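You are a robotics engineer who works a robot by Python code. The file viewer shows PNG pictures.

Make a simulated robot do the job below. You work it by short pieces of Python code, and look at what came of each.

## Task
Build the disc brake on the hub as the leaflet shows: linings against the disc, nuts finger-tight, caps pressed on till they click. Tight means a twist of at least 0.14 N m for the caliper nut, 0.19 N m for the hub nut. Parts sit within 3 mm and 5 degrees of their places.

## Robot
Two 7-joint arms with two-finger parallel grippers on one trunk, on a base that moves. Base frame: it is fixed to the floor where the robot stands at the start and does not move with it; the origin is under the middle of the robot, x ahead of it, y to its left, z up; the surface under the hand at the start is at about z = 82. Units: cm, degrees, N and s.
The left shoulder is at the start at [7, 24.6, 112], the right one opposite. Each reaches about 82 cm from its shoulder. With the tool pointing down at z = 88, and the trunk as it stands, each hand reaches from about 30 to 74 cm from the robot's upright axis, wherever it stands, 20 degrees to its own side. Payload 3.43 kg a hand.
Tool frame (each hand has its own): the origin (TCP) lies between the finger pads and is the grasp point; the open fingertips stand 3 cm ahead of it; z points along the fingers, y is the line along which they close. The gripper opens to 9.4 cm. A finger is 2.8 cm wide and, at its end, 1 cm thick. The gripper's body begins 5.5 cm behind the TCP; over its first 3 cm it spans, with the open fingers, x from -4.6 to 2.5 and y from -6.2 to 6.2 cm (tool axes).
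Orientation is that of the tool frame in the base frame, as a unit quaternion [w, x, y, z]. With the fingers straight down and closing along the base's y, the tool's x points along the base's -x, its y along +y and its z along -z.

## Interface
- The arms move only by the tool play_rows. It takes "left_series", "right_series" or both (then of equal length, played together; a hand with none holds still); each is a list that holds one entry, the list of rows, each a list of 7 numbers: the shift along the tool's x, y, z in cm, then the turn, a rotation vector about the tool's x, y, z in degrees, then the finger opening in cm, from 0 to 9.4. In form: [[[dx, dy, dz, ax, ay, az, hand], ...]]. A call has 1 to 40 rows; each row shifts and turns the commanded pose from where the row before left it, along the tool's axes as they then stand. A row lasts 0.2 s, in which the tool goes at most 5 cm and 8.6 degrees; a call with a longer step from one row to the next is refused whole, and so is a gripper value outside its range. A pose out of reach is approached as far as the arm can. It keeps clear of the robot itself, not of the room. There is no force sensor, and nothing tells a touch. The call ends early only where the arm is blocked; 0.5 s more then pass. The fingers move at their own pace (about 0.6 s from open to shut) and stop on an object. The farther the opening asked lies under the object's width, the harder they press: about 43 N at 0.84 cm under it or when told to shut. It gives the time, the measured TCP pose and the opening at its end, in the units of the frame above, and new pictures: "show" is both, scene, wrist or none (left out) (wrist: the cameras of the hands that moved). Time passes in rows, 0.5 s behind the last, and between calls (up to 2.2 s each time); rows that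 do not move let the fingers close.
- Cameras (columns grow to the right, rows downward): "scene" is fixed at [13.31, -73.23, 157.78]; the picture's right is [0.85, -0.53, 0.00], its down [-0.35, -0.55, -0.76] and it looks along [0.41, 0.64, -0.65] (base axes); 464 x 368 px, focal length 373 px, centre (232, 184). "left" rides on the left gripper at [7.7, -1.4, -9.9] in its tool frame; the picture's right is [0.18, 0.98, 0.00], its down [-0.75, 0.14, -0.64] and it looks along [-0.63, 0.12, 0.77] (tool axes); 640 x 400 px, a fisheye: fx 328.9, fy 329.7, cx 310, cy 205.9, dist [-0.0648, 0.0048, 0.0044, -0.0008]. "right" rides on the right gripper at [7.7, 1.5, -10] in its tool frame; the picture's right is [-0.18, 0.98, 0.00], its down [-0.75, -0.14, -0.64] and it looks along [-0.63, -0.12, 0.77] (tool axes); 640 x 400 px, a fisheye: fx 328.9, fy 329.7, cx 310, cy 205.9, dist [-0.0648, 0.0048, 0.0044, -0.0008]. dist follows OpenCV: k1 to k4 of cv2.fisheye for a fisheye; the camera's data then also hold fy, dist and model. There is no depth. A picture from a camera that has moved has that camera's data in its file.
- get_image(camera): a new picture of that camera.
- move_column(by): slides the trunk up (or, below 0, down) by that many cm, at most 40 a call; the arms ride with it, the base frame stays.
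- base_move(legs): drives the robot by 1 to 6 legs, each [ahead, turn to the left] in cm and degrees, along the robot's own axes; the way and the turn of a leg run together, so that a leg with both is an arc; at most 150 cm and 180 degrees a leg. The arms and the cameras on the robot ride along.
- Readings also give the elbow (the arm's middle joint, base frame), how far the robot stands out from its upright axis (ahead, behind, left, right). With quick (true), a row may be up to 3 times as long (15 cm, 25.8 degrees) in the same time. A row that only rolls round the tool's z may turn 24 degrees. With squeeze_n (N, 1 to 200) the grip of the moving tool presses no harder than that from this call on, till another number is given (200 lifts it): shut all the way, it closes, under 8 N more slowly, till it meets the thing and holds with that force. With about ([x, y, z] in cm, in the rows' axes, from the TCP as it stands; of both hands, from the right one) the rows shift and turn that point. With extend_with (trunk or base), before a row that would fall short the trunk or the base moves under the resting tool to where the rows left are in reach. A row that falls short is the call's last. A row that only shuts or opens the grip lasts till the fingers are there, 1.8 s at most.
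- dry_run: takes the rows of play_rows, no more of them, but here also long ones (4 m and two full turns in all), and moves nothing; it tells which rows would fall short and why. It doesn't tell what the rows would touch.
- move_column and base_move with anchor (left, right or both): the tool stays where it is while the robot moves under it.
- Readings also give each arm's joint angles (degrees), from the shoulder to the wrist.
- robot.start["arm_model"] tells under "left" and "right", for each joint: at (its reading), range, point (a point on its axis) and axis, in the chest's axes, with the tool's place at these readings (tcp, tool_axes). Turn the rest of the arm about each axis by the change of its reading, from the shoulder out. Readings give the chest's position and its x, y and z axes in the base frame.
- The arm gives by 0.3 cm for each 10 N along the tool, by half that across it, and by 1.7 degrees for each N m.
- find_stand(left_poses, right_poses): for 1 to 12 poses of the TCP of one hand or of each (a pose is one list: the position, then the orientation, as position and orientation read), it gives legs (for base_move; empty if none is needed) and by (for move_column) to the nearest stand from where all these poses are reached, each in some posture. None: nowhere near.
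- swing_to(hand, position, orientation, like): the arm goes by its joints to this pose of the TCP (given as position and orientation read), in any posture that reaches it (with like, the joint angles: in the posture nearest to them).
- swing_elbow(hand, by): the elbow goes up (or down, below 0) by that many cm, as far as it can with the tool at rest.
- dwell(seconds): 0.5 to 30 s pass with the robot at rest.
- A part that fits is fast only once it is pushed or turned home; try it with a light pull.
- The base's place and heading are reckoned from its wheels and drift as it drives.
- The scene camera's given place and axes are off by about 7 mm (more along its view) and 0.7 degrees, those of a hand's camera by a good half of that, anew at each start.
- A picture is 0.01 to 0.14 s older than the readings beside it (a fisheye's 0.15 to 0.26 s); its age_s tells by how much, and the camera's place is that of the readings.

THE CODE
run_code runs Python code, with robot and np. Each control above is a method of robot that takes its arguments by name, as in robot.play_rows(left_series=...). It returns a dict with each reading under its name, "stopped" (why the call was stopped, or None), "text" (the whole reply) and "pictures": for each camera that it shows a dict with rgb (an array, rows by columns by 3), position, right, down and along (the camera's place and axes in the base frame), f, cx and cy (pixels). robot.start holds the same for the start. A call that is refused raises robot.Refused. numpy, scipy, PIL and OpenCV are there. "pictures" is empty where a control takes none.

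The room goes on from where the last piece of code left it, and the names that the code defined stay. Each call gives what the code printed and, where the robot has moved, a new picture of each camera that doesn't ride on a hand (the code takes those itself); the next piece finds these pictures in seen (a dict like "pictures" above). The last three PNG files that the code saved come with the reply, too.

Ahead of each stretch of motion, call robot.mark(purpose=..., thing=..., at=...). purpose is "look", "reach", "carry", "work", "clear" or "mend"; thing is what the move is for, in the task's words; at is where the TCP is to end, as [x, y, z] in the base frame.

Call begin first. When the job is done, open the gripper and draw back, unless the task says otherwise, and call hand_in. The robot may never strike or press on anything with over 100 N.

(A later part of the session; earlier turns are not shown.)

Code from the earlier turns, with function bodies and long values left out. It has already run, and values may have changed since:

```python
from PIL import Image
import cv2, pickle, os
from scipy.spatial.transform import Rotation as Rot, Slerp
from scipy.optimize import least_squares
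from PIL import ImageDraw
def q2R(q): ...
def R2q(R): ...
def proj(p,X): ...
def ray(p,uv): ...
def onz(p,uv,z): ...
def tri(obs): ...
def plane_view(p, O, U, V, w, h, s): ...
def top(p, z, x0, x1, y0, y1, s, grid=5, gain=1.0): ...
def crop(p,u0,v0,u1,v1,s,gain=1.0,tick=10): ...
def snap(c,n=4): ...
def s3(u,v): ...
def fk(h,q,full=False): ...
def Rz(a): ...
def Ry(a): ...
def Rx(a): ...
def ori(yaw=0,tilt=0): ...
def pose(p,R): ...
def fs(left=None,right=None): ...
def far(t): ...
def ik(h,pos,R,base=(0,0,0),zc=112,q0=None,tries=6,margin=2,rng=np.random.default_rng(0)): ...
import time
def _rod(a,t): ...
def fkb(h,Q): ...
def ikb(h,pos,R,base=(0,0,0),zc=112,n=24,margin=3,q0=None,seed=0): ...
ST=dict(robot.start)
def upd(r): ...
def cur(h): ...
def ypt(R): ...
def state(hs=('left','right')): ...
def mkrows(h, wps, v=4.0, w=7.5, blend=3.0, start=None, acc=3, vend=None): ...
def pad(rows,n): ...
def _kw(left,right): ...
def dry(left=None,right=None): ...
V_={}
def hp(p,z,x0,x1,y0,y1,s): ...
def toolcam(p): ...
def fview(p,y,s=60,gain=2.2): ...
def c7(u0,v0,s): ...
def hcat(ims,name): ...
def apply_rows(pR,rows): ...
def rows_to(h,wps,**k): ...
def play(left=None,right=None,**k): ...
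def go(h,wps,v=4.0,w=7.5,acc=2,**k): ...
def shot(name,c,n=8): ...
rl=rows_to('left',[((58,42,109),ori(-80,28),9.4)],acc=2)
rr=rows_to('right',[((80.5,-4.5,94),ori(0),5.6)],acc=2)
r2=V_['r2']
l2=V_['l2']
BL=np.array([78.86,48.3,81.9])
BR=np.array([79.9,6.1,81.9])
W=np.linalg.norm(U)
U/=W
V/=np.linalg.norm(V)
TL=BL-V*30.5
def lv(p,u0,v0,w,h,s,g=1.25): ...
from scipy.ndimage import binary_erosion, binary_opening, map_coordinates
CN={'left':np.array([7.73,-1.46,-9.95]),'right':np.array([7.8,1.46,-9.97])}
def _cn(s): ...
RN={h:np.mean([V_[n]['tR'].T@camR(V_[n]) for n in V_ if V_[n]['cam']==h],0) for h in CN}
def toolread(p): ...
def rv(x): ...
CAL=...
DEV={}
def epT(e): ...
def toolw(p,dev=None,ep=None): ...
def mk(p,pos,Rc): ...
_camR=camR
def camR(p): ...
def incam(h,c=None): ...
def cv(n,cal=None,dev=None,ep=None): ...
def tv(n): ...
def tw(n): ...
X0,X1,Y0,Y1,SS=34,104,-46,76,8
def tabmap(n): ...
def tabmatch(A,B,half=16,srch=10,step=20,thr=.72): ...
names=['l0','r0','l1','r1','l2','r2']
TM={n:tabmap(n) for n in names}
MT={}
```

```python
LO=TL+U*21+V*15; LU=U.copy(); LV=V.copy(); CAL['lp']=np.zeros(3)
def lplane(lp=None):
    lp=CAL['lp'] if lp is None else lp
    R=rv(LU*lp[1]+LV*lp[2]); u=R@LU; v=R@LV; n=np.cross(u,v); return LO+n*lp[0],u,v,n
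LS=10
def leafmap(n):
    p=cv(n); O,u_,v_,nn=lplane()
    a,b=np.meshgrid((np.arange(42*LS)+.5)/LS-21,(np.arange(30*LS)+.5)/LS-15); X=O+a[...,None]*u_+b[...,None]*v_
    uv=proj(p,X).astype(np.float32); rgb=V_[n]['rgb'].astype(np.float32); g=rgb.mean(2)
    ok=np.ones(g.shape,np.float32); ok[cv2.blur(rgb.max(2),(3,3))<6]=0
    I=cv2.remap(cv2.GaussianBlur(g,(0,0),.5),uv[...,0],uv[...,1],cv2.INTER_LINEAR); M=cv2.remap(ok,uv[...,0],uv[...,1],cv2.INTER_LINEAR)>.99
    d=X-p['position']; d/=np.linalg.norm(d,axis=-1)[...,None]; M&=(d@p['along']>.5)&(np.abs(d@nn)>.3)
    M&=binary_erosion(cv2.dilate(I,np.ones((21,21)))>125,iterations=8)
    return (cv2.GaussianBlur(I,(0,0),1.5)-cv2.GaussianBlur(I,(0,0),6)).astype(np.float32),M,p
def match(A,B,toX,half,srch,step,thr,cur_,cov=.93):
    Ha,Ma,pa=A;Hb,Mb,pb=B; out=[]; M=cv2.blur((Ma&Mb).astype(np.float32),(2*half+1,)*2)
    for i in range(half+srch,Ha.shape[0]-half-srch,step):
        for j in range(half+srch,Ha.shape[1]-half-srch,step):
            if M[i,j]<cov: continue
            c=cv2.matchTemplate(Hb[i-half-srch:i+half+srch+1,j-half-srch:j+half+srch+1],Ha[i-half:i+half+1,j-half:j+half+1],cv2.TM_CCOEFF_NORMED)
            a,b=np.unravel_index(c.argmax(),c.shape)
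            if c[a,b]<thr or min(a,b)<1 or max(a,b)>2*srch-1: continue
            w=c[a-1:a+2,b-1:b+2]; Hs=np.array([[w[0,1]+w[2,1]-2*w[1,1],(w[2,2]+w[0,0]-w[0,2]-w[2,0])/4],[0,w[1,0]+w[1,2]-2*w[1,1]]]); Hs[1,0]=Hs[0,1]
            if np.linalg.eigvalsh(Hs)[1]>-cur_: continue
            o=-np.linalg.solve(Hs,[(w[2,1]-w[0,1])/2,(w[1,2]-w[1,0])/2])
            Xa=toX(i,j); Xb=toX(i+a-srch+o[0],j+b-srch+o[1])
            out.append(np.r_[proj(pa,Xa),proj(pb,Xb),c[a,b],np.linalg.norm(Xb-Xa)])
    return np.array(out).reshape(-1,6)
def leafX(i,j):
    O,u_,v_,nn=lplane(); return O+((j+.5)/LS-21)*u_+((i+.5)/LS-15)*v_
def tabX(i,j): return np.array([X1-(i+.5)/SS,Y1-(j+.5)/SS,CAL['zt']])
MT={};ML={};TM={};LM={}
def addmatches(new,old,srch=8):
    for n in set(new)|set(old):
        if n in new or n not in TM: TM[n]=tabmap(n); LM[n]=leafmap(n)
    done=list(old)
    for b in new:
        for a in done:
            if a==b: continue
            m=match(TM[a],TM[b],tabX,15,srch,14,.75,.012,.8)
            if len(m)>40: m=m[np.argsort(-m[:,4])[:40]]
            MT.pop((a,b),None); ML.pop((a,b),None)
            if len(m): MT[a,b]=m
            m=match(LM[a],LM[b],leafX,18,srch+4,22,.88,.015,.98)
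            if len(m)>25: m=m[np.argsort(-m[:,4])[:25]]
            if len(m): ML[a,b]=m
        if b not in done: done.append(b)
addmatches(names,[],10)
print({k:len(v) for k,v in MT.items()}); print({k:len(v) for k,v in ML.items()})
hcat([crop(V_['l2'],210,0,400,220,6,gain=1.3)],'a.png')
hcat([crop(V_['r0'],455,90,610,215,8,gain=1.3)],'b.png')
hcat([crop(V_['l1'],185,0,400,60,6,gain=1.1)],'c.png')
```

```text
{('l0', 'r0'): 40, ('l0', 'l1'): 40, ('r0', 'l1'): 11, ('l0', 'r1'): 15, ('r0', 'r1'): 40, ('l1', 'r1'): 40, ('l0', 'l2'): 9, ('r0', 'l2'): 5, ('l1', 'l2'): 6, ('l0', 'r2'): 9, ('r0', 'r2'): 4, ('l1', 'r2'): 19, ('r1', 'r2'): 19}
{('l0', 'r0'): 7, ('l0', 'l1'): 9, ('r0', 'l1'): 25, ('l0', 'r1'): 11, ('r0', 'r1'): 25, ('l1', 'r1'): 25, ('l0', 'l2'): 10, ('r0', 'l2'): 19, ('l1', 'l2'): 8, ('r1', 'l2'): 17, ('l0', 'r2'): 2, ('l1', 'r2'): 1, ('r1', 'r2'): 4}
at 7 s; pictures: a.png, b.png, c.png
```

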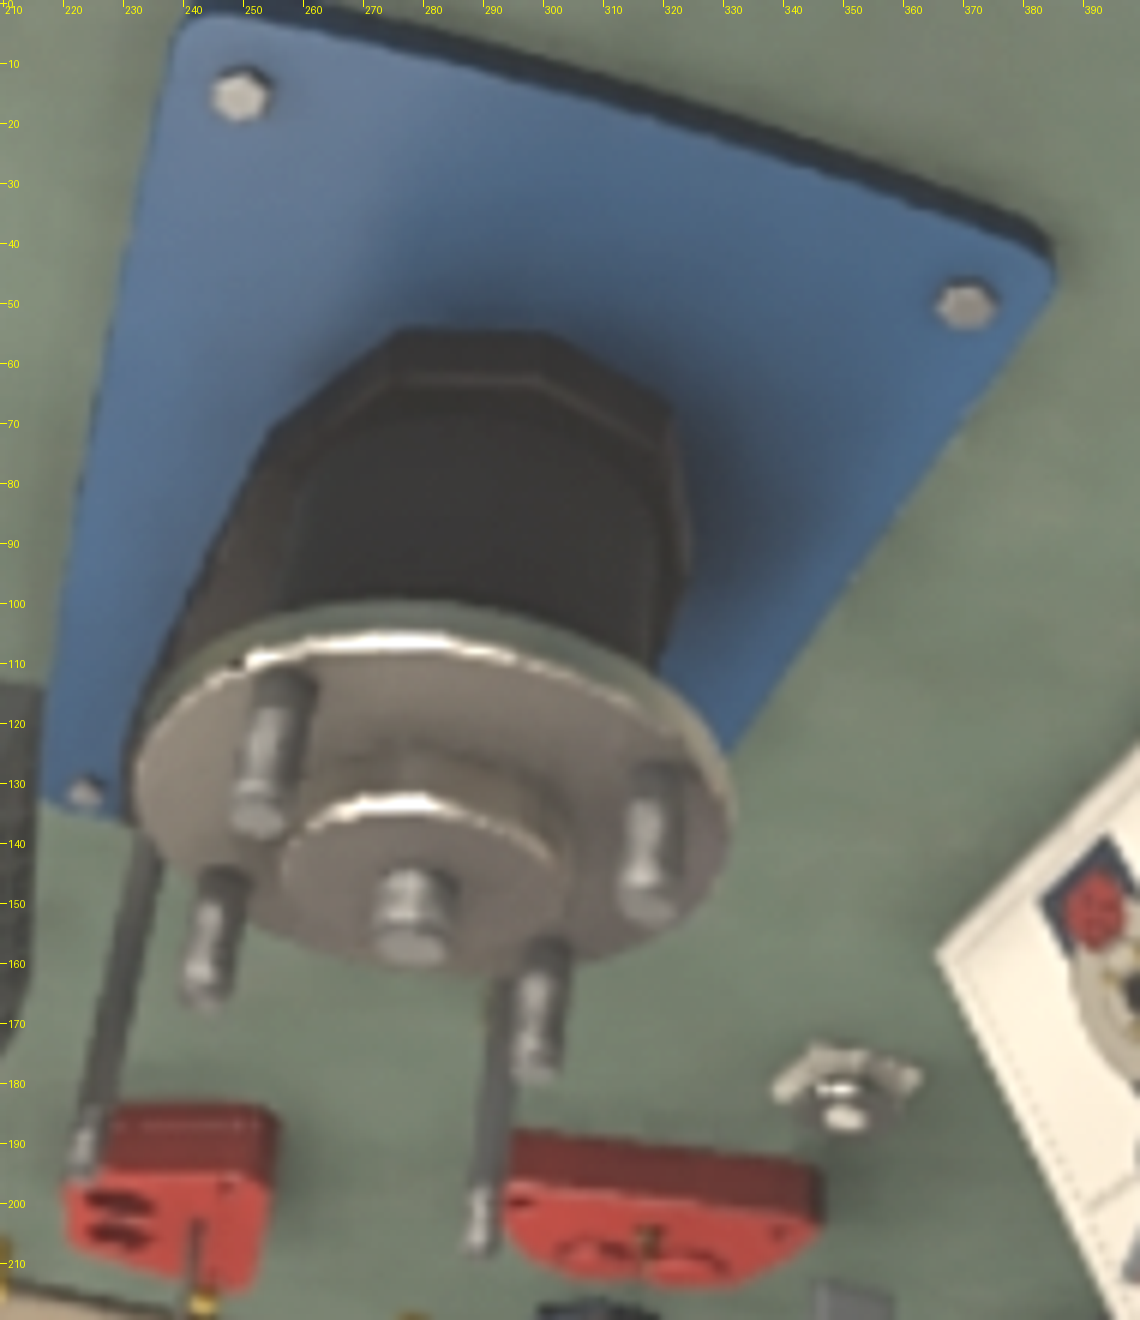

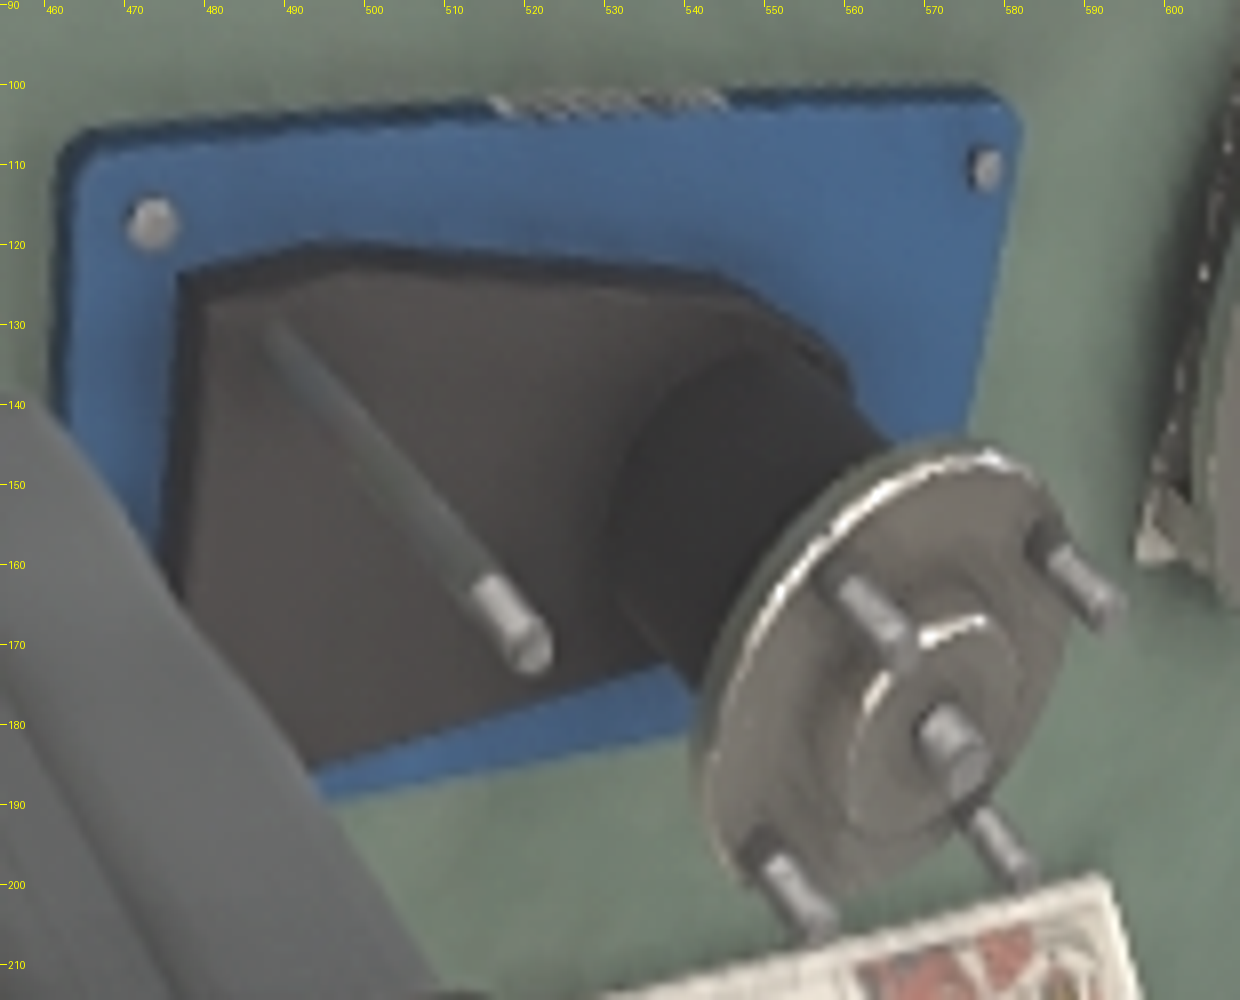

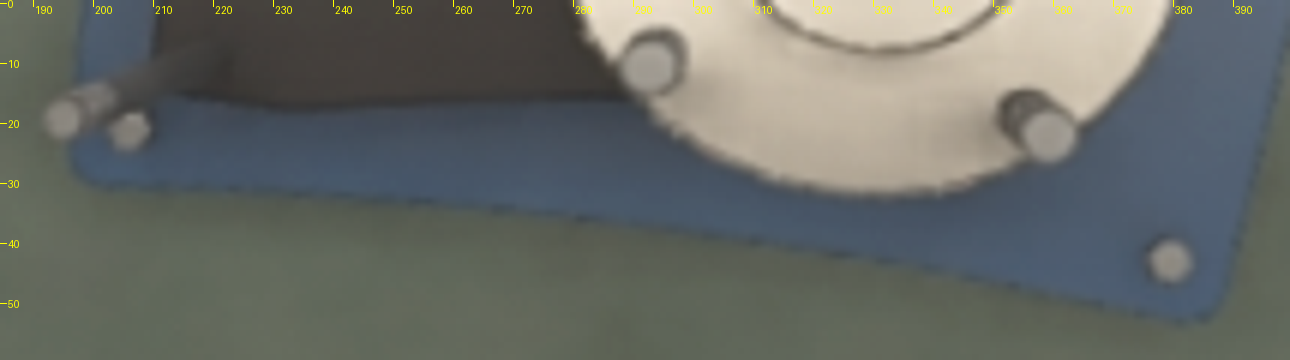

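```python
OBS={}
def addobs(view,u0,v0,s,d,xo=0,sig=0.4):
    for k,(x,y) in d.items(): OBS.setdefault(k,{})[view]=(u0+(x-xo)/s-.5,v0+y/s-.5,sig)
addobs('l0',210,50,7,dict(b_nr=(177,147),b_nl=(1324,325),b_fr=(139,719),b_fl=(1155,853),sp=(899,829),w_nr=(746,639),w_nl=(1134,701),w_fr=(683,961),w_fl=(1037,1004),c_n=(157,491),c_f=(143,959)))
addobs('r1',420,0,7,dict(b_fr=(171,528),sp=(1117,377),w_nr=(1009,188),w_nl=(1238,226),w_fr=(992,549),w_fl=(1210,558),c_n=(549,35),c_f=(560,643)))
addobs('l2',210,0,6,dict(b_nl=(240,99),b_fl=(966,308),b_nr=(85,794),sp=(412,950),w_nl=(257,821),w_fl=(648,908),w_nr=(204,996),w_fr=(535,1073),c_n=(80,1172),c_f=(479,1249)))
addobs('r0',455,90,8,dict(b_nr=(155,226),b_nl=(988,170),c_n=(532,656),sp=(966,771),w_nl=(1110,609),w_fr=(822,922),w_fl=(1022,869)),sig=.5)
addobs('l1',185,0,6,dict(c_f=(63,119),b_fr=(129,132),w_fr=(648,69),w_fl=(1049,136),b_fl=(1170,261)))
# finger corners: (hand,gap,side,kind,u,v)  kind: n near tip, f far tip, s step
FOB=[('right',9.39,-1,'n',199.25,145.5),('right',9.39,-1,'f',217,190.5),('right',9.39,-1,'s',182.75,178.25),('right',9.39,1,'n',405.5,110.75),('right',9.39,1,'f',406.5,161.4),('right',9.39,1,'s',423.5,140.25),
('right',5.62,-1,'n',235.4,137.1),('right',5.62,-1,'f',251.3,182.5),('right',5.62,-1,'s',224,170.1),('right',5.62,1,'n',364.6,115.9),('right',5.62,1,'s',374.6,146.1),
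('left',9.42,-1,'n',216.7,113.7),('left',9.42,-1,'f',214.5,164.5),('left',9.42,-1,'s',200.7,143.5),('left',9.42,1,'n',417,148),('left',9.42,1,'f',398.8,192.5),('left',9.42,1,'s',433.3,179)]
PT={}; SIGDEV=[.07,.07,.07,.07,.07,.07]
def ba(views,verbose=True,nfev=12,fixed=()):
    for k,o in OBS.items():
        oo=[(cv(v),x[:2]) for v,x in o.items() if v in views]
        if k not in PT and len(oo)>1: PT[k]=tri(oo)[0]
    pts=[k for k in OBS if k in PT and sum(v in views for v in OBS[k])>1]
    eps=sorted({V_[v]['epoch'] for v in views}-{1})
    idx={};x0=[]
    def add(k,val): idx[k]=np.arange(len(x0),len(x0)+len(val)); x0.extend(val)
    for h in('left','right'): add(h,CAL[h])
    add('zt',[CAL['zt']]); add('lp',CAL['lp']); add('fin',CAL['fin'])
    for e in eps: add(('ep',e),CAL['ep'][e])
    for v in views: add(('v',v),DEV.get(v,np.zeros(6)))
    for k in pts: add(('p',k),PT[k])
    x0=np.array(x0,float); blocks=[]
    def vdeps(v): return [V_[v]['cam'],('v',v)]+([('ep',V_[v]['epoch'])] if V_[v]['epoch']!=1 else [])
    cache={}
    def C(x,v):
        key=np.concatenate([x[idx[d]] for d in vdeps(v)]).tobytes()
        if (v,key) not in cache:
            e=V_[v]['epoch']; cache[v,key]=cv(v,x[idx[V_[v]['cam']]],x[idx['v',v]],np.zeros(3) if e==1 else x[idx['ep',e]])
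        return cache[v,key]
    def pair(a,b,m,leaf):
        def f(x):
            A,B=C(x,a),C(x,b)
            if leaf: O,u_,v_,nn=lplane(x[idx['lp']])
            else: O,u_,v_,nn=np.array([0,0,x[idx['zt']][0]]),np.array([1.,0,0]),np.array([0,1.,0]),np.array([0,0,1.])
            Xs=[];w=0
            for c,uv in((A,m[:,:2]),(B,m[:,2:4])):
                d=ray(c,uv); t=((O-c['position'])@nn)/(d@nn); Xs.append(c['position']+d*t[:,None]); w=w+(t/329/np.abs(d@nn)**.5)**2
            s=np.sqrt(w*(.25 if leaf else .4)**2+(.02 if leaf else .045)**2); D=Xs[0]-Xs[1]
            return np.r_[D@u_/s,D@v_/s]
        return f
    for D,leaf in((MT,0),(ML,1)):
        for (a,b),m in D.items():
            if a in views and b in views: blocks.append((('leaf' if leaf else 'tab'),pair(a,b,m,leaf),vdeps(a)+vdeps(b)+['lp' if leaf else 'zt'],1))
    for k in pts:
        for v,o in OBS[k].items():
            if v in views: blocks.append((('pt',k,v),(lambda x,k=k,v=v,o=o:(proj(C(x,v),x[idx['p',k]])-o[:2])/o[2]),vdeps(v)+[('p',k)],1))
    def ff(x):
        w,dy,zs=x[idx['fin']]; out=[]
        for h,g,s,k,u,v in FOB:
            c=mk(V_[h[0]+'0'],*incam(h,x[idx[h]])); X=[-w if k=='f' else w,s*(g/2+dy),zs if k=='s' else 3.0]
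            out.append((proj(c,X)-[u,v])/(1.0 if k=='f' else .5))
        return np.concatenate(out)
    blocks.append(('fin',ff,['left','right','fin'],1))
    blocks.append(('finp',lambda x:(x[idx['fin']]-[1.4,.2,1])/[.1,.5,1],['fin'],0))
    for h in('left','right'): blocks.append((h,lambda x,h=h:x[idx[h]]/[.3,.3,.3,.35,.35,.35],[h],0))
    for v in views: blocks.append((('dev',v),lambda x,v=v:x[idx['v',v]]/np.array(V_[v].get('sig',SIGDEV)),[('v',v)],0))
    for e in eps: blocks.append((('ep',e),lambda x,e=e:x[idx['ep',e]]/[1,1,1.],[('ep',e)],0))
    blocks.append(('lp',lambda x:x[idx['lp']]/[2,3,3],['lp'],0))
    x=x0.copy()
    for it in range(nfev):
        Hs=np.zeros((len(x),)*2); g=np.zeros(len(x)); cost=0; cache.clear()
        for nm,f,deps,rob in blocks:
            r=f(x); ii=np.unique(np.concatenate([idx[d] for d in deps])); J=np.zeros((len(r),len(ii)))
            for c,i in enumerate(ii):
                xx=x.copy(); xx[i]+=1e-4; J[:,c]=(f(xx)-r)/1e-4
            w=1/(1+(r/(2.0 if it>1 else 8))**2) if rob else np.ones(len(r))
            Hs[np.ix_(ii,ii)]+=J.T@(J*w[:,None]); g[ii]+=J.T@(w*r); cost+=(w*r*r).sum()
        dx=-np.linalg.solve(Hs+np.eye(len(x))*1e-6,g); x+=dx
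        if it>2 and np.abs(dx).max()<2e-3: break
    cov=np.linalg.inv(Hs+np.eye(len(x))*1e-6); sd=np.sqrt(np.diag(cov))
    for h in('left','right','lp','fin'): CAL[h]=x[idx[h]]
    CAL['zt']=x[idx['zt']][0]
    for e in eps: CAL['ep'][e]=x[idx['ep',e]]
    for v in views: DEV[v]=x[idx['v',v]]
    for k in pts: PT[k]=x[idx['p',k]]
    if verbose:
        print('it',it,'cost',round(cost))
        for k in ['left','right','zt','lp','fin']+[('ep',e) for e in eps]: print(k,x[idx[k]],'+-',sd[idx[k]])
        for v in views[-verbose if verbose is not True else 0:]: print(v,DEV[v])
        for k in pts: print(k,PT[k],sd[idx['p',k]],{nm[2]:round(float(np.linalg.norm(f(x))),1) for nm,f,_,_ in blocks if nm[:2]==('pt',k) and np.linalg.norm(f(x))>1.5})
        for t in('tab','leaf','fin'):
            rs=[f(x) for nm,f,_,_ in blocks if nm==t]
            if rs: r=np.concatenate(rs); print(t,len(r),'mad',(np.median(np.abs(r))*1.48).round(2),end='; ')
        print()
    return ff(x)
t0=time.time(); ba(names,False); addmatches(names,[],6); print(ba(names)); print(time.time()-t0)
```

```text
it 4 cost 260
left [ 0.07 -0.41 -0.33 -0.54 -0.15 -0.31] +- [0.04 0.02 0.07 0.05 0.06 0.07]
right [-0.26  0.04 -0.01 -0.49 -0.15 -0.5 ] +- [0.04 0.02 0.07 0.05 0.06 0.07]
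zt [81.92] +- [0.07]
lp [-1.97  5.02 -0.1 ] +- [0.07 0.07 0.08]
fin [1.36 0.08 0.33] +- [0.02 0.02 0.03]
('ep', 0) [0.18 0.06 0.04] +- [0.08 0.08 0.06]
l0 [ 0.01 -0.    0.    0.04  0.06  0.04]
r0 [-0.    0.    0.03  0.02  0.05 -0.04]
l1 [-0.02  0.08  0.01 -0.03 -0.03 -0.05]
r1 [-0.03  0.06  0.11 -0.01 -0.04  0.07]
l2 [ 0.01 -0.07 -0.11 -0.04  0.01  0.04]
r2 [ 0.03 -0.07 -0.04  0.03 -0.   -0.04]
b_nr [53.2   4.94 83.49] [0.07 0.07 0.1 ] {}
b_nl [52.5  30.51 83.58] [0.07 0.07 0.1 ] {}
b_fr [68.01  5.29 83.44] [0.08 0.06 0.13] {}
b_fl [67.26 30.92 83.56] [0.07 0.06 0.1 ] {}
sp [60.18 21.4  95.71] [0.06 0.06 0.08] {}
w_nr [56.78 17.84 95.8 ] [0.06 0.06 0.08] {}
w_nl [56.51 24.86 95.92] [0.06 0.06 0.08] {'r0': 2.7}
w_fr [63.81 18.   95.89] [0.06 0.05 0.08] {'r0': 3.0}
w_fl [63.6  25.07 95.83] [0.06 0.06 0.08] {'r0': 2.8}
c_n [55.4   7.31 95.93] [0.06 0.06 0.09] {'l2': 2.2}
c_f [65.75  7.6  95.87] [0.06 0.05 0.09] {'l0': 1.7, 'l1': 1.7}
tab 632 mad 0.51; leaf 464 mad 0.14; fin 34 mad 0.68; 
[ 0.18 -0.08  0.61 -0.11 -0.61  0.2  -0.35  0.46  0.25  0.33 -0.37 -0.75  1.57  0.46  0.86  2.04  0.11 -0.05 -1.35 -0.23  0.38 -0.58 -0.55  0.79 -0.25 -0.88
 -0.55 -1.26 -0.05  0.27  0.07 -1.01  0.8   2.58]
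7.248175621032715
at 7 s; pictures: none, as the robot has not moved
```

```python
for v in ['w_nl','w_fr','w_fl']: OBS[v].pop('r0')
def circ(c,r,n=72,R=None):
    a=np.linspace(0,2*np.pi,n,endpoint=False); P_=np.stack([r*np.cos(a),r*np.sin(a),0*a],1)
    return np.asarray(c,float)+(P_ if R is None else P_@R.T)
def over(p,curves,c=None,half=50,s=7,gain=1.3,box=None,pts=()):
    if box is None:
        u,v=proj(p,np.asarray(c,float)).round().astype(int); u=int(np.clip(u,half,640-half)); v=int(np.clip(v,half,400-half)); box=(u-half,v-half,u+half,v+half)
    im=crop(p,*box,s,gain=gain); d=ImageDraw.Draw(im,'RGBA'); cols=[(0,255,255,255),(255,0,255,255),(0,255,0,255),(255,128,0,255)]
    for i,cu in enumerate(curves):
        for u,v in (proj(p,cu)-box[:2]+.5)*s: d.ellipse([u-.8,v-.8,u+.8,v+.8],fill=cols[i%4])
    for X in pts:
        u,v=(proj(p,np.asarray(X,float))-box[:2]+.5)*s; d.line([(u-5,v),(u+5,v)],fill=(255,0,0,255)); d.line([(u,v-5),(u,v+5)],fill=(255,0,0,255))
    return im
def topc(p,c,half,s,gain=1.3,grid=1): return top(p,c[2],c[0]-half,c[0]+half,c[1]-half,c[1]+half,s,grid,gain)
def edges(p,X,rng=3.0,tang=None,sm=.6):
    # X: closed polyline (n,3). returns image edge points, normals, strengths
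    uv=proj(p,X); t=(np.roll(uv,-1,0)-np.roll(uv,1,0)) if tang is None else proj(p,X+tang*.05)-uv
    t/=np.linalg.norm(t,axis=1)[:,None]; nn=np.stack([t[:,1],-t[:,0]],1)
    ss=np.arange(-rng-.25,rng+.26,.25); S_=(uv[:,None]+nn[:,None]*ss[None,:,None]).astype(np.float32)
    I=cv2.remap(cv2.GaussianBlur(p['rgb'].astype(np.float32),(0,0),sm),S_[...,0],S_[...,1],cv2.INTER_CUBIC)
    G=np.linalg.norm(np.gradient(I,axis=1),axis=2)*4; Gw=G*np.exp(-(ss/(rng*1.3))**2); k=Gw[:,1:-1].argmax(1)+1; i=np.arange(len(k))
    a,b,c=G[i,k-1],G[i,k],G[i,k+1]; ok=(b>=a)&(b>=c); o=np.clip(.5*(a-c)/np.minimum(a-2*b+c,-1e-6),-.5,.5)
    return uv+nn*(ss[k]+.25*o)[:,None],nn,b*ok
def fitshape(ps,model,x0,free,rngs=(4,2.5,1.5),thr=4,masks=None,prior=None):
    # model(x)-> list of closed polylines
    x=np.array(x0,float); free=list(free)
    for rng in rngs:
        E=[[edges(p,X,rng) for X in model(x)] for p in ps]
        def f(y):
            xx=x.copy(); xx[free]=y; Ms=model(xx); out=[]
            for a,(p,Es) in enumerate(zip(ps,E)):
                for b,(X,(e,nn,s)) in enumerate(zip(Ms,Es)):
                    m=s>thr
                    if masks is not None: m=m&masks(a,b,model(x)[b])
                    out.append(((proj(p,X)-e)*nn).sum(1)[m])
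            if prior is not None: out.append(prior(xx))
            return np.concatenate(out)
        s=least_squares(f,x[free],loss='cauchy',f_scale=.4); x[free]=s.x
    r=s.fun; return x,len(r),round(float(np.median(np.abs(r))*1.48),2)
print(tri([(cv('r2'),(319.7,105.5)),(cv('r1'),(392.5,158.3)),(cv('l1'),(151,97.5)),(cv('l2'),(350.3,185.7))]))
hcat([crop(cv('r2'),275,58,365,148,10,gain=1.3)],'a.png')
```

```text
(array([81.33, -3.53, 83.65]), [0.48298151576135806, 0.21751780150843003, 0.08856375842137888, 0.2578000222071316])
at 7 s; pictures: a.png
```

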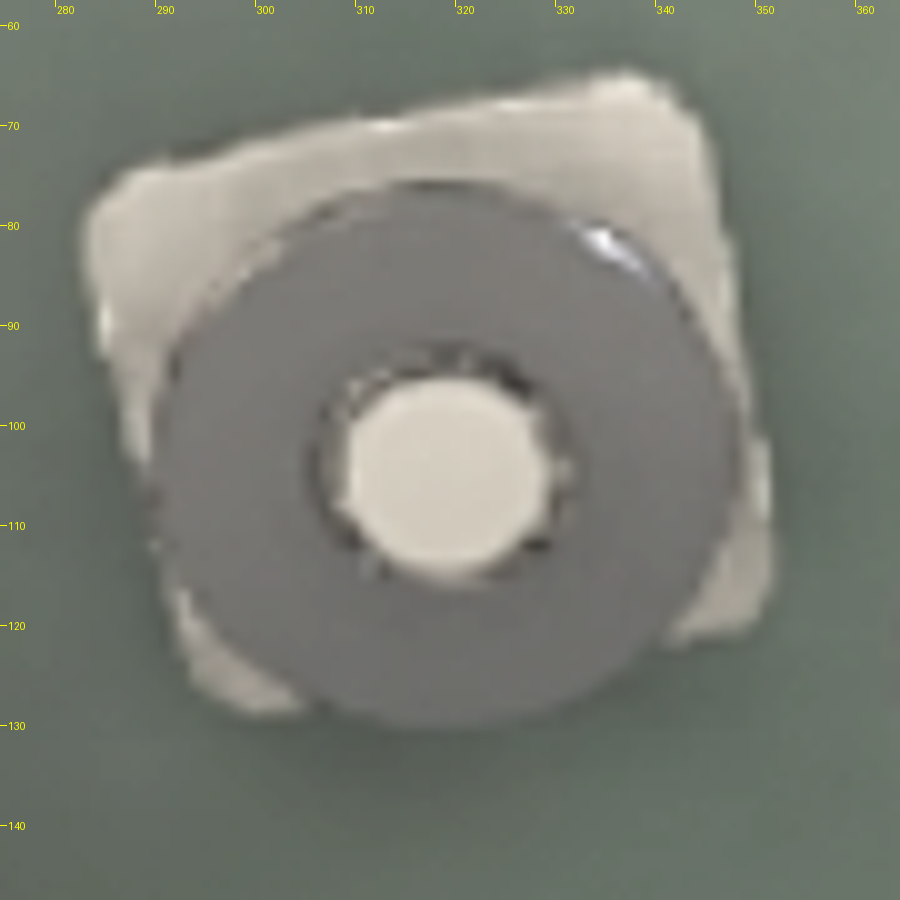

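```python
m=lambda x:[circ(x[:3],x[3])]
x,n,e=fitshape([cv('r2')],m,[81.3,-3.55,83.5,1.9],[0,1,3]);print(x,n,e)
cs=[circ(x[:3],x[3]),circ([x[0],x[1],83.2],x[3]),circ([x[0],x[1],83.65],.65)]
hcat([over(cv('r2'),cs,x[:3],40,6),over(cv('r1'),cs,x[:3],20,12),over(cv('l2'),cs,x[:3],16,15)],'a.png')
H=np.array([60.18,21.43])
cs=[circ([*H,94.1],2.7),circ([*H,92.3],5.9),circ([*H,95.75],.6)]
hcat([over(cv('l2'),cs,[*H,93],60,6),over(cv('r1'),cs,[*H,93],50,7)],'b.png')
```

```text
[81.27 -3.57 83.5   2.03] 52 0.42
at 7 s; pictures: a.png, b.png
```

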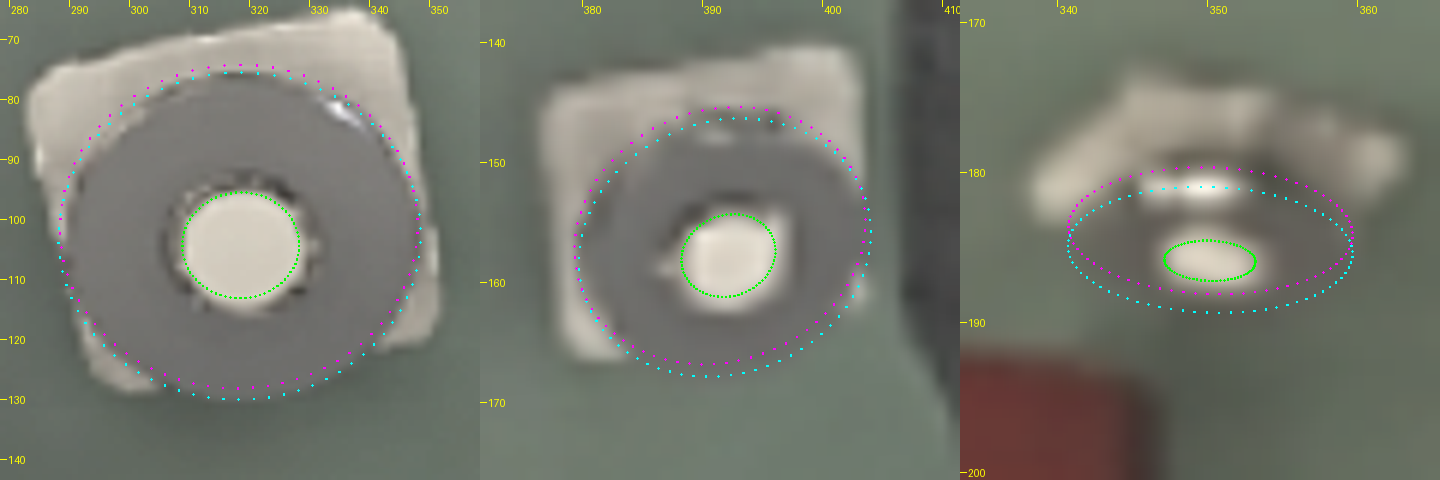

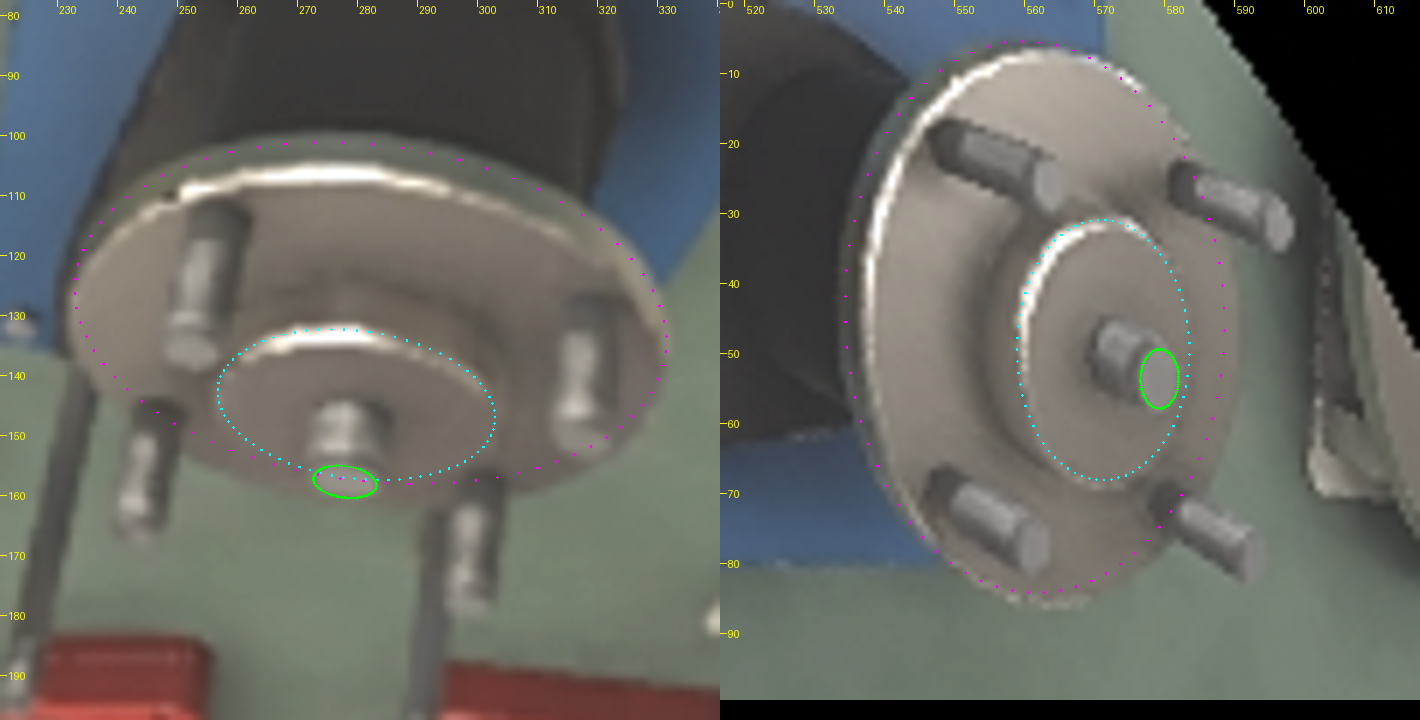

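```python
OFF={}
def setoff(n):
    h=V_[n]['cam']; t,R=tw(n); c=V_[n]['cmd']; OFF[h]=(t-c[0],R@c[1].T); print(n,'tool',t,ypt(R),'off',OFF[h][0],np.degrees(Rot.from_matrix(OFF[h][1]).as_rotvec()))
def wrows(h,wps,**k):
    # waypoints in true world -> commanded
    o,oR=OFF[h]; out=[]
    for w in wps:
        w=list(w)
        if w[0] is not None: w[0]=np.array(w[0],float)-o
        if w[1] is not None: w[1]=oR.T@w[1]
        out.append(tuple(w))
    return rows_to(h,out,**k)
def wgo(h,wps,v=4.0,w=7.5,acc=2,check=True,**k):
    rows=wrows(h,wps,v=v,w=w,acc=acc)
    if check:
        t=robot.dry_run(**_kw(**{'left':None,'right':None,h:rows}))['text']
        if 'every row is in reach' not in t: print('NOT RUN:',t); return None
    return play(**{h:rows},**k)
def grip(h,g,**k): return play(**{h:[[0,0,0,0,0,0,g]]},**k)
def full(n,name='a.png',gain=1.15): crop(V_[n],0,0,640,400,2,tick=50,gain=gain).save(name)
setoff('r2'); setoff('l2')
wgo('right',[((81.3,-3.55,89),ori(0),5.4),((81.3,-3.55,85.95),ori(0),5.4,2)],v=3)
shot('r3','right'); shot('l3','left'); setoff('r3')
cs=[circ([81.3,-3.55,83.6],2.0)]
hcat([over(cv('r3'),cs,[81.3,-3.55,83.6],90,5),over(cv('l3'),cs,[81.3,-3.55,83.6],30,12)],'a.png')
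```

```text
r2 tool [80.41 -4.35 94.13] [-0.03 -0.09  0.16] off [-0.09  0.15  0.13] [ 0.16  0.09 -0.03]
l2 tool [ 57.91  42.06 108.91] [-79.96  28.17   0.19] off [-0.09  0.06 -0.09] [-0.13 -0.2   0.13]
right cmd [81.39 -3.7  85.82] meas-cmd [0.13 0.21 0.16] rot [ 0.16  0.2  -0.03] gap 5.47 q [106.  13.  51.  70. -39. -76.  66.] chest z 112.07
r3 tool [81.46 -3.47 85.95] [ 0.04 -0.13  0.01] off [0.07 0.23 0.13] [0.17 0.22 0.  ]
at 9 s; pictures: scene, a.png
```

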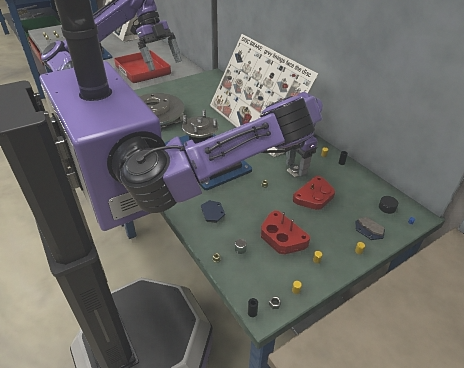

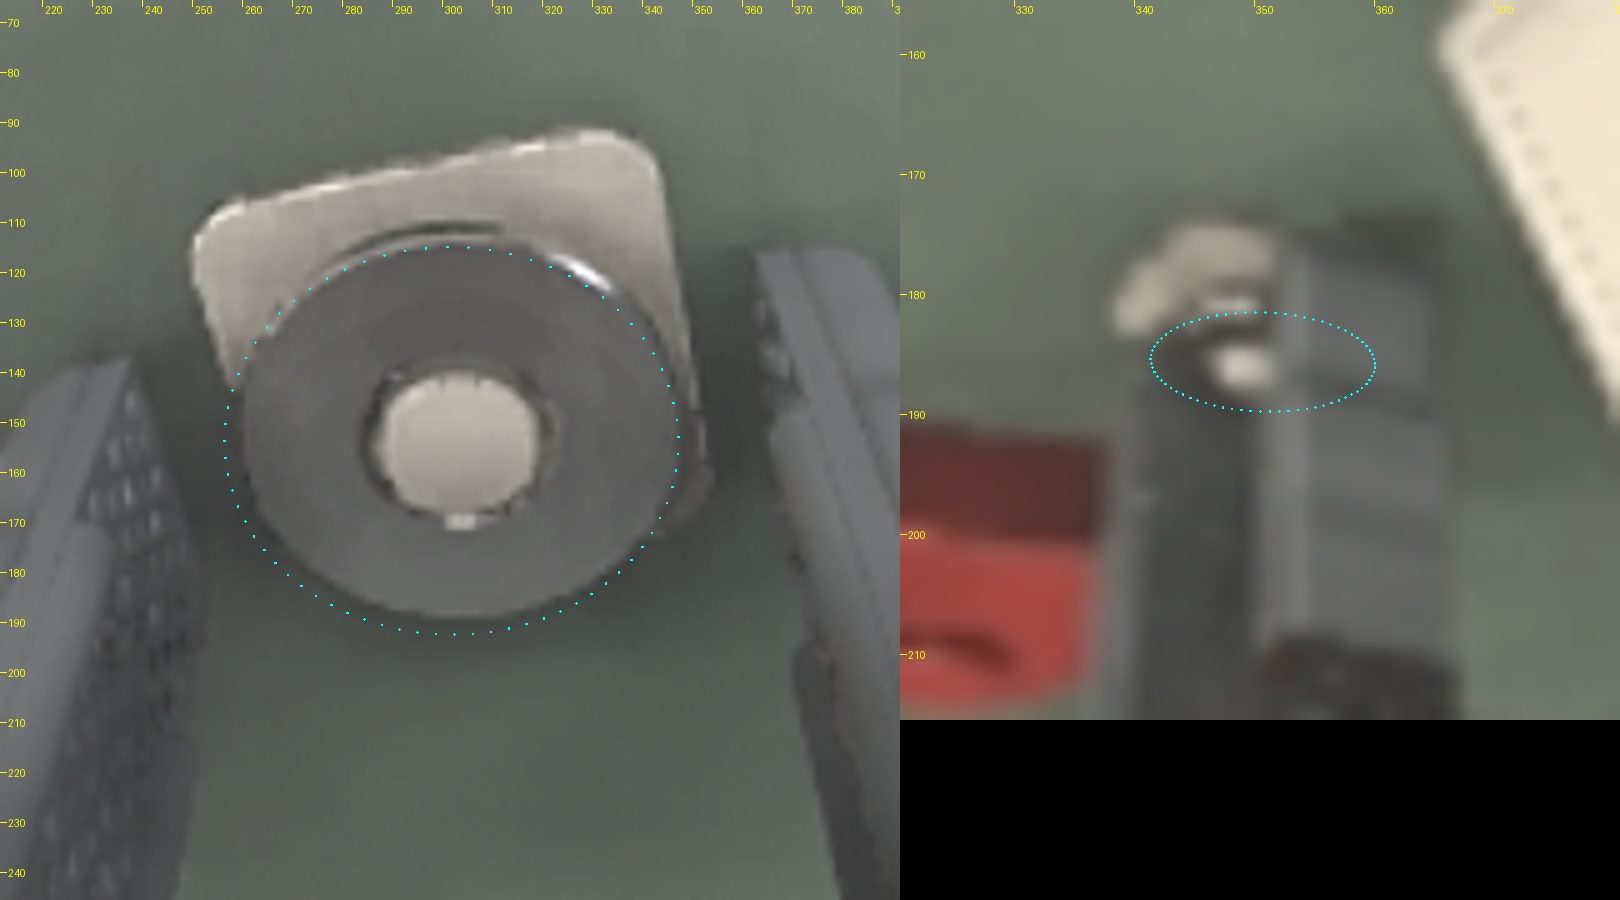

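```python
grip('right',3.0)
shot('r4','right',4)
robot.mark(purpose='carry',thing='washer',at=[60.2,21.4,97.2])
rows=wrows('right',[((81.4,-3.5,89),ori(0),None,2),((78,-1,98),ori(15)),((68,11,103),ori(60)),((60.2,21.4,102),ori(90)),((60.2,21.4,99.6),ori(90),None,2)],acc=2)
dry(right=rows); print(len(rows))
hcat([over(cv('r4'),cs,[81.3,-3.55,83.6],90,5)],'a.png')
```

```text
right cmd [81.39 -3.7  85.82] meas-cmd [0.14 0.21 0.17] rot [ 0.16  0.2  -0.03] gap 3.87 q [106.  13.  51.  70. -39. -76.  66.] chest z 112.07
DRY every row is in reach
18
at 9 s; pictures: scene, a.png
```

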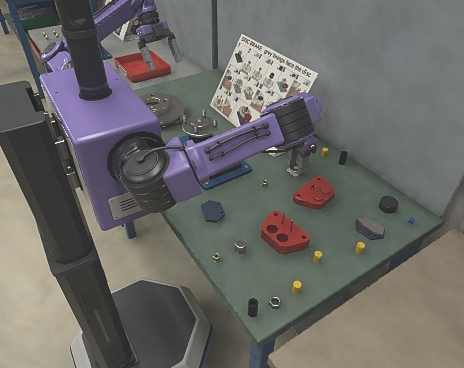

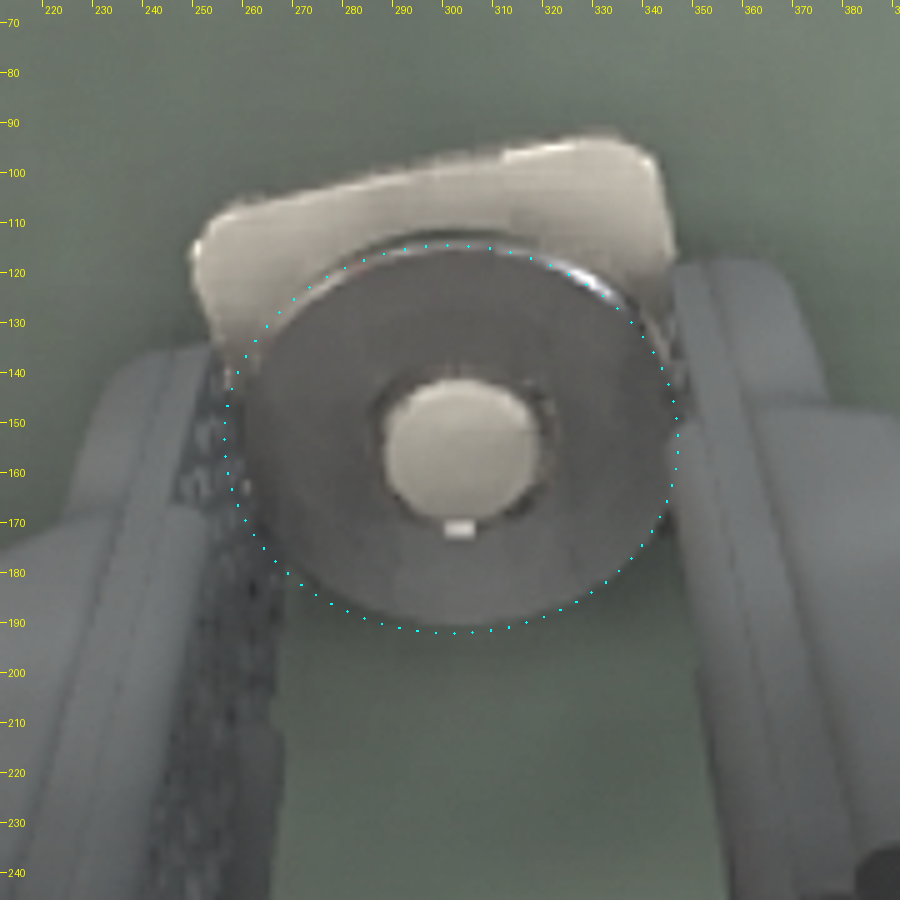

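```python
play(right=rows); print(ST['clock'])
seq=[robot.get_image(camera='right') for i in range(10)]
print(seq[0].keys(), seq[0]['text'])
g=[cv2.cvtColor(s['pictures']['right']['rgb'],cv2.COLOR_RGB2GRAY).astype(np.float32)[0:110,150:470] for s in seq]
print([np.round(cv2.phaseCorrelate(cv2.GaussianBlur(g[0],(0,0),1),cv2.GaussianBlur(a,(0,0),1))[0],2) for a in g], [s['pictures']['right']['position'] for s in seq[::3]])
shot('r5','right'); full('r5')
```

```text
right cmd [60.13 21.17 99.47] meas-cmd [0.13 0.2  0.24] rot [0.17 0.22 0.  ] gap 3.87 q [114.  -9.  80.  82. -35. -96.  26.] chest z 112.09
13.3
dict_keys(['stopped', 'text', 'taken', 'pictures']) taken
[array([ 0., -0.]), array([-0.01,  0.02]), array([ 0.01, -0.  ]), array([-0.03,  0.01]), array([-0.03,  0.02]), array([-0.02,  0.03]), array([-0.03,  0.01]), array([-0.04,  0.03]), array([0.01, 0.  ]), array([-0.02,  0.02])] [array([ 58.52,  13.66, 109.63]), array([ 58.52,  13.66, 109.63]), array([ 58.52,  13.66, 109.63]), array([ 58.52,  13.66, 109.63])]
at 13 s; pictures: scene, a.png
```

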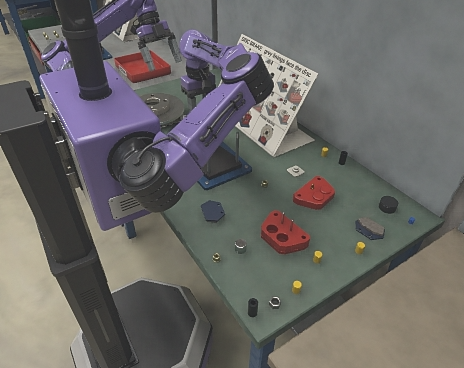

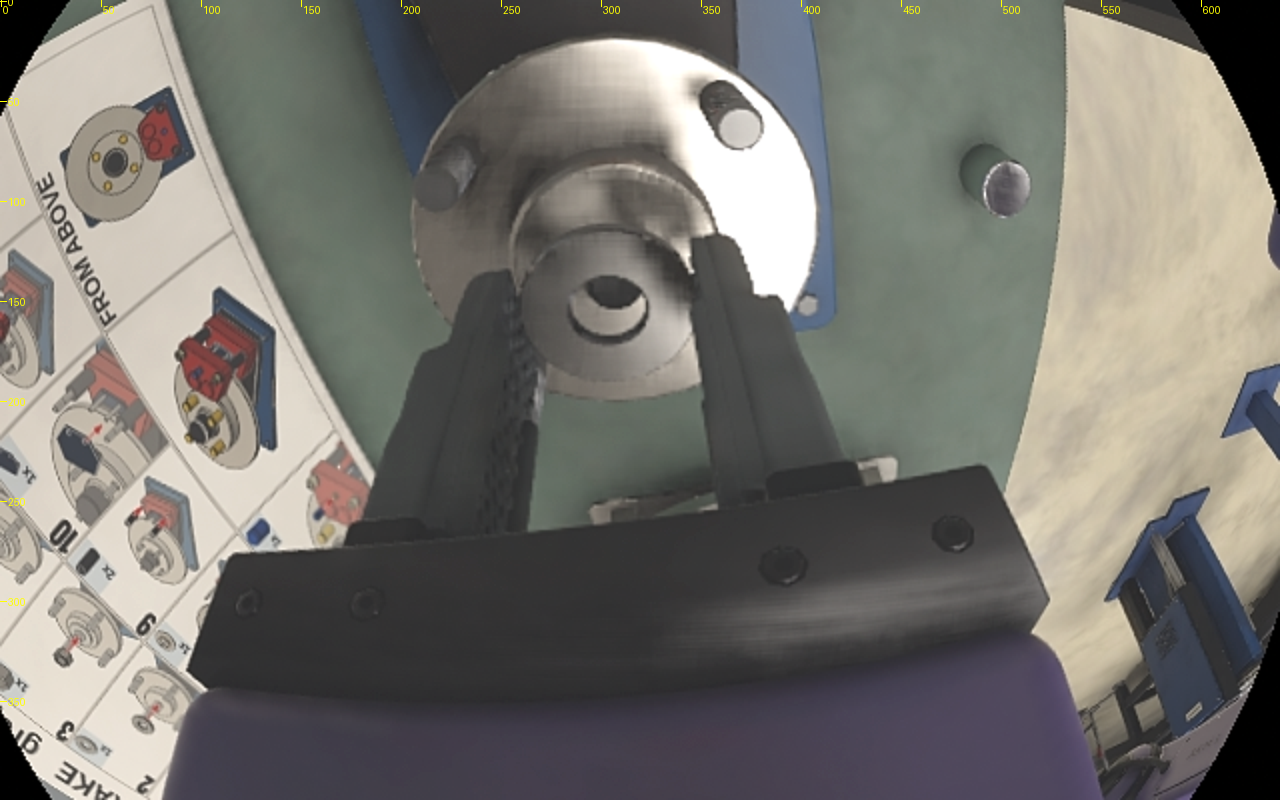

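```python
old=V_['r5']['rgb'].copy(); shot('r5','right'); shot('l5','left')
def shift(a,b,box):
    u0,v0,u1,v1=box; f=lambda x:cv2.GaussianBlur(cv2.cvtColor(x,cv2.COLOR_RGB2GRAY).astype(np.float32),(0,0),1)[v0:v1,u0:u1]
    W_=np.eye(2,3,dtype=np.float32); cv2.findTransformECC(f(a),f(b),W_,cv2.MOTION_TRANSLATION); return W_[:,2]
print(shift(old,V_['r5']['rgb'],(200,0,420,100)),V_['r5']['position'], shift(V_['l2']['rgb'],V_['l5']['rgb'],(230,0,400,60)))
crop(V_['r5'],195,10,425,205,6,gain=1.0).save('a.png')
crop(V_['l5'],215,90,345,230,8,gain=1.3).save('b.png')
```

```text
[ 0.01 -0.  ] [ 58.52  13.66 109.63] [0.77 0.41]
at 13 s; pictures: a.png, b.png
```

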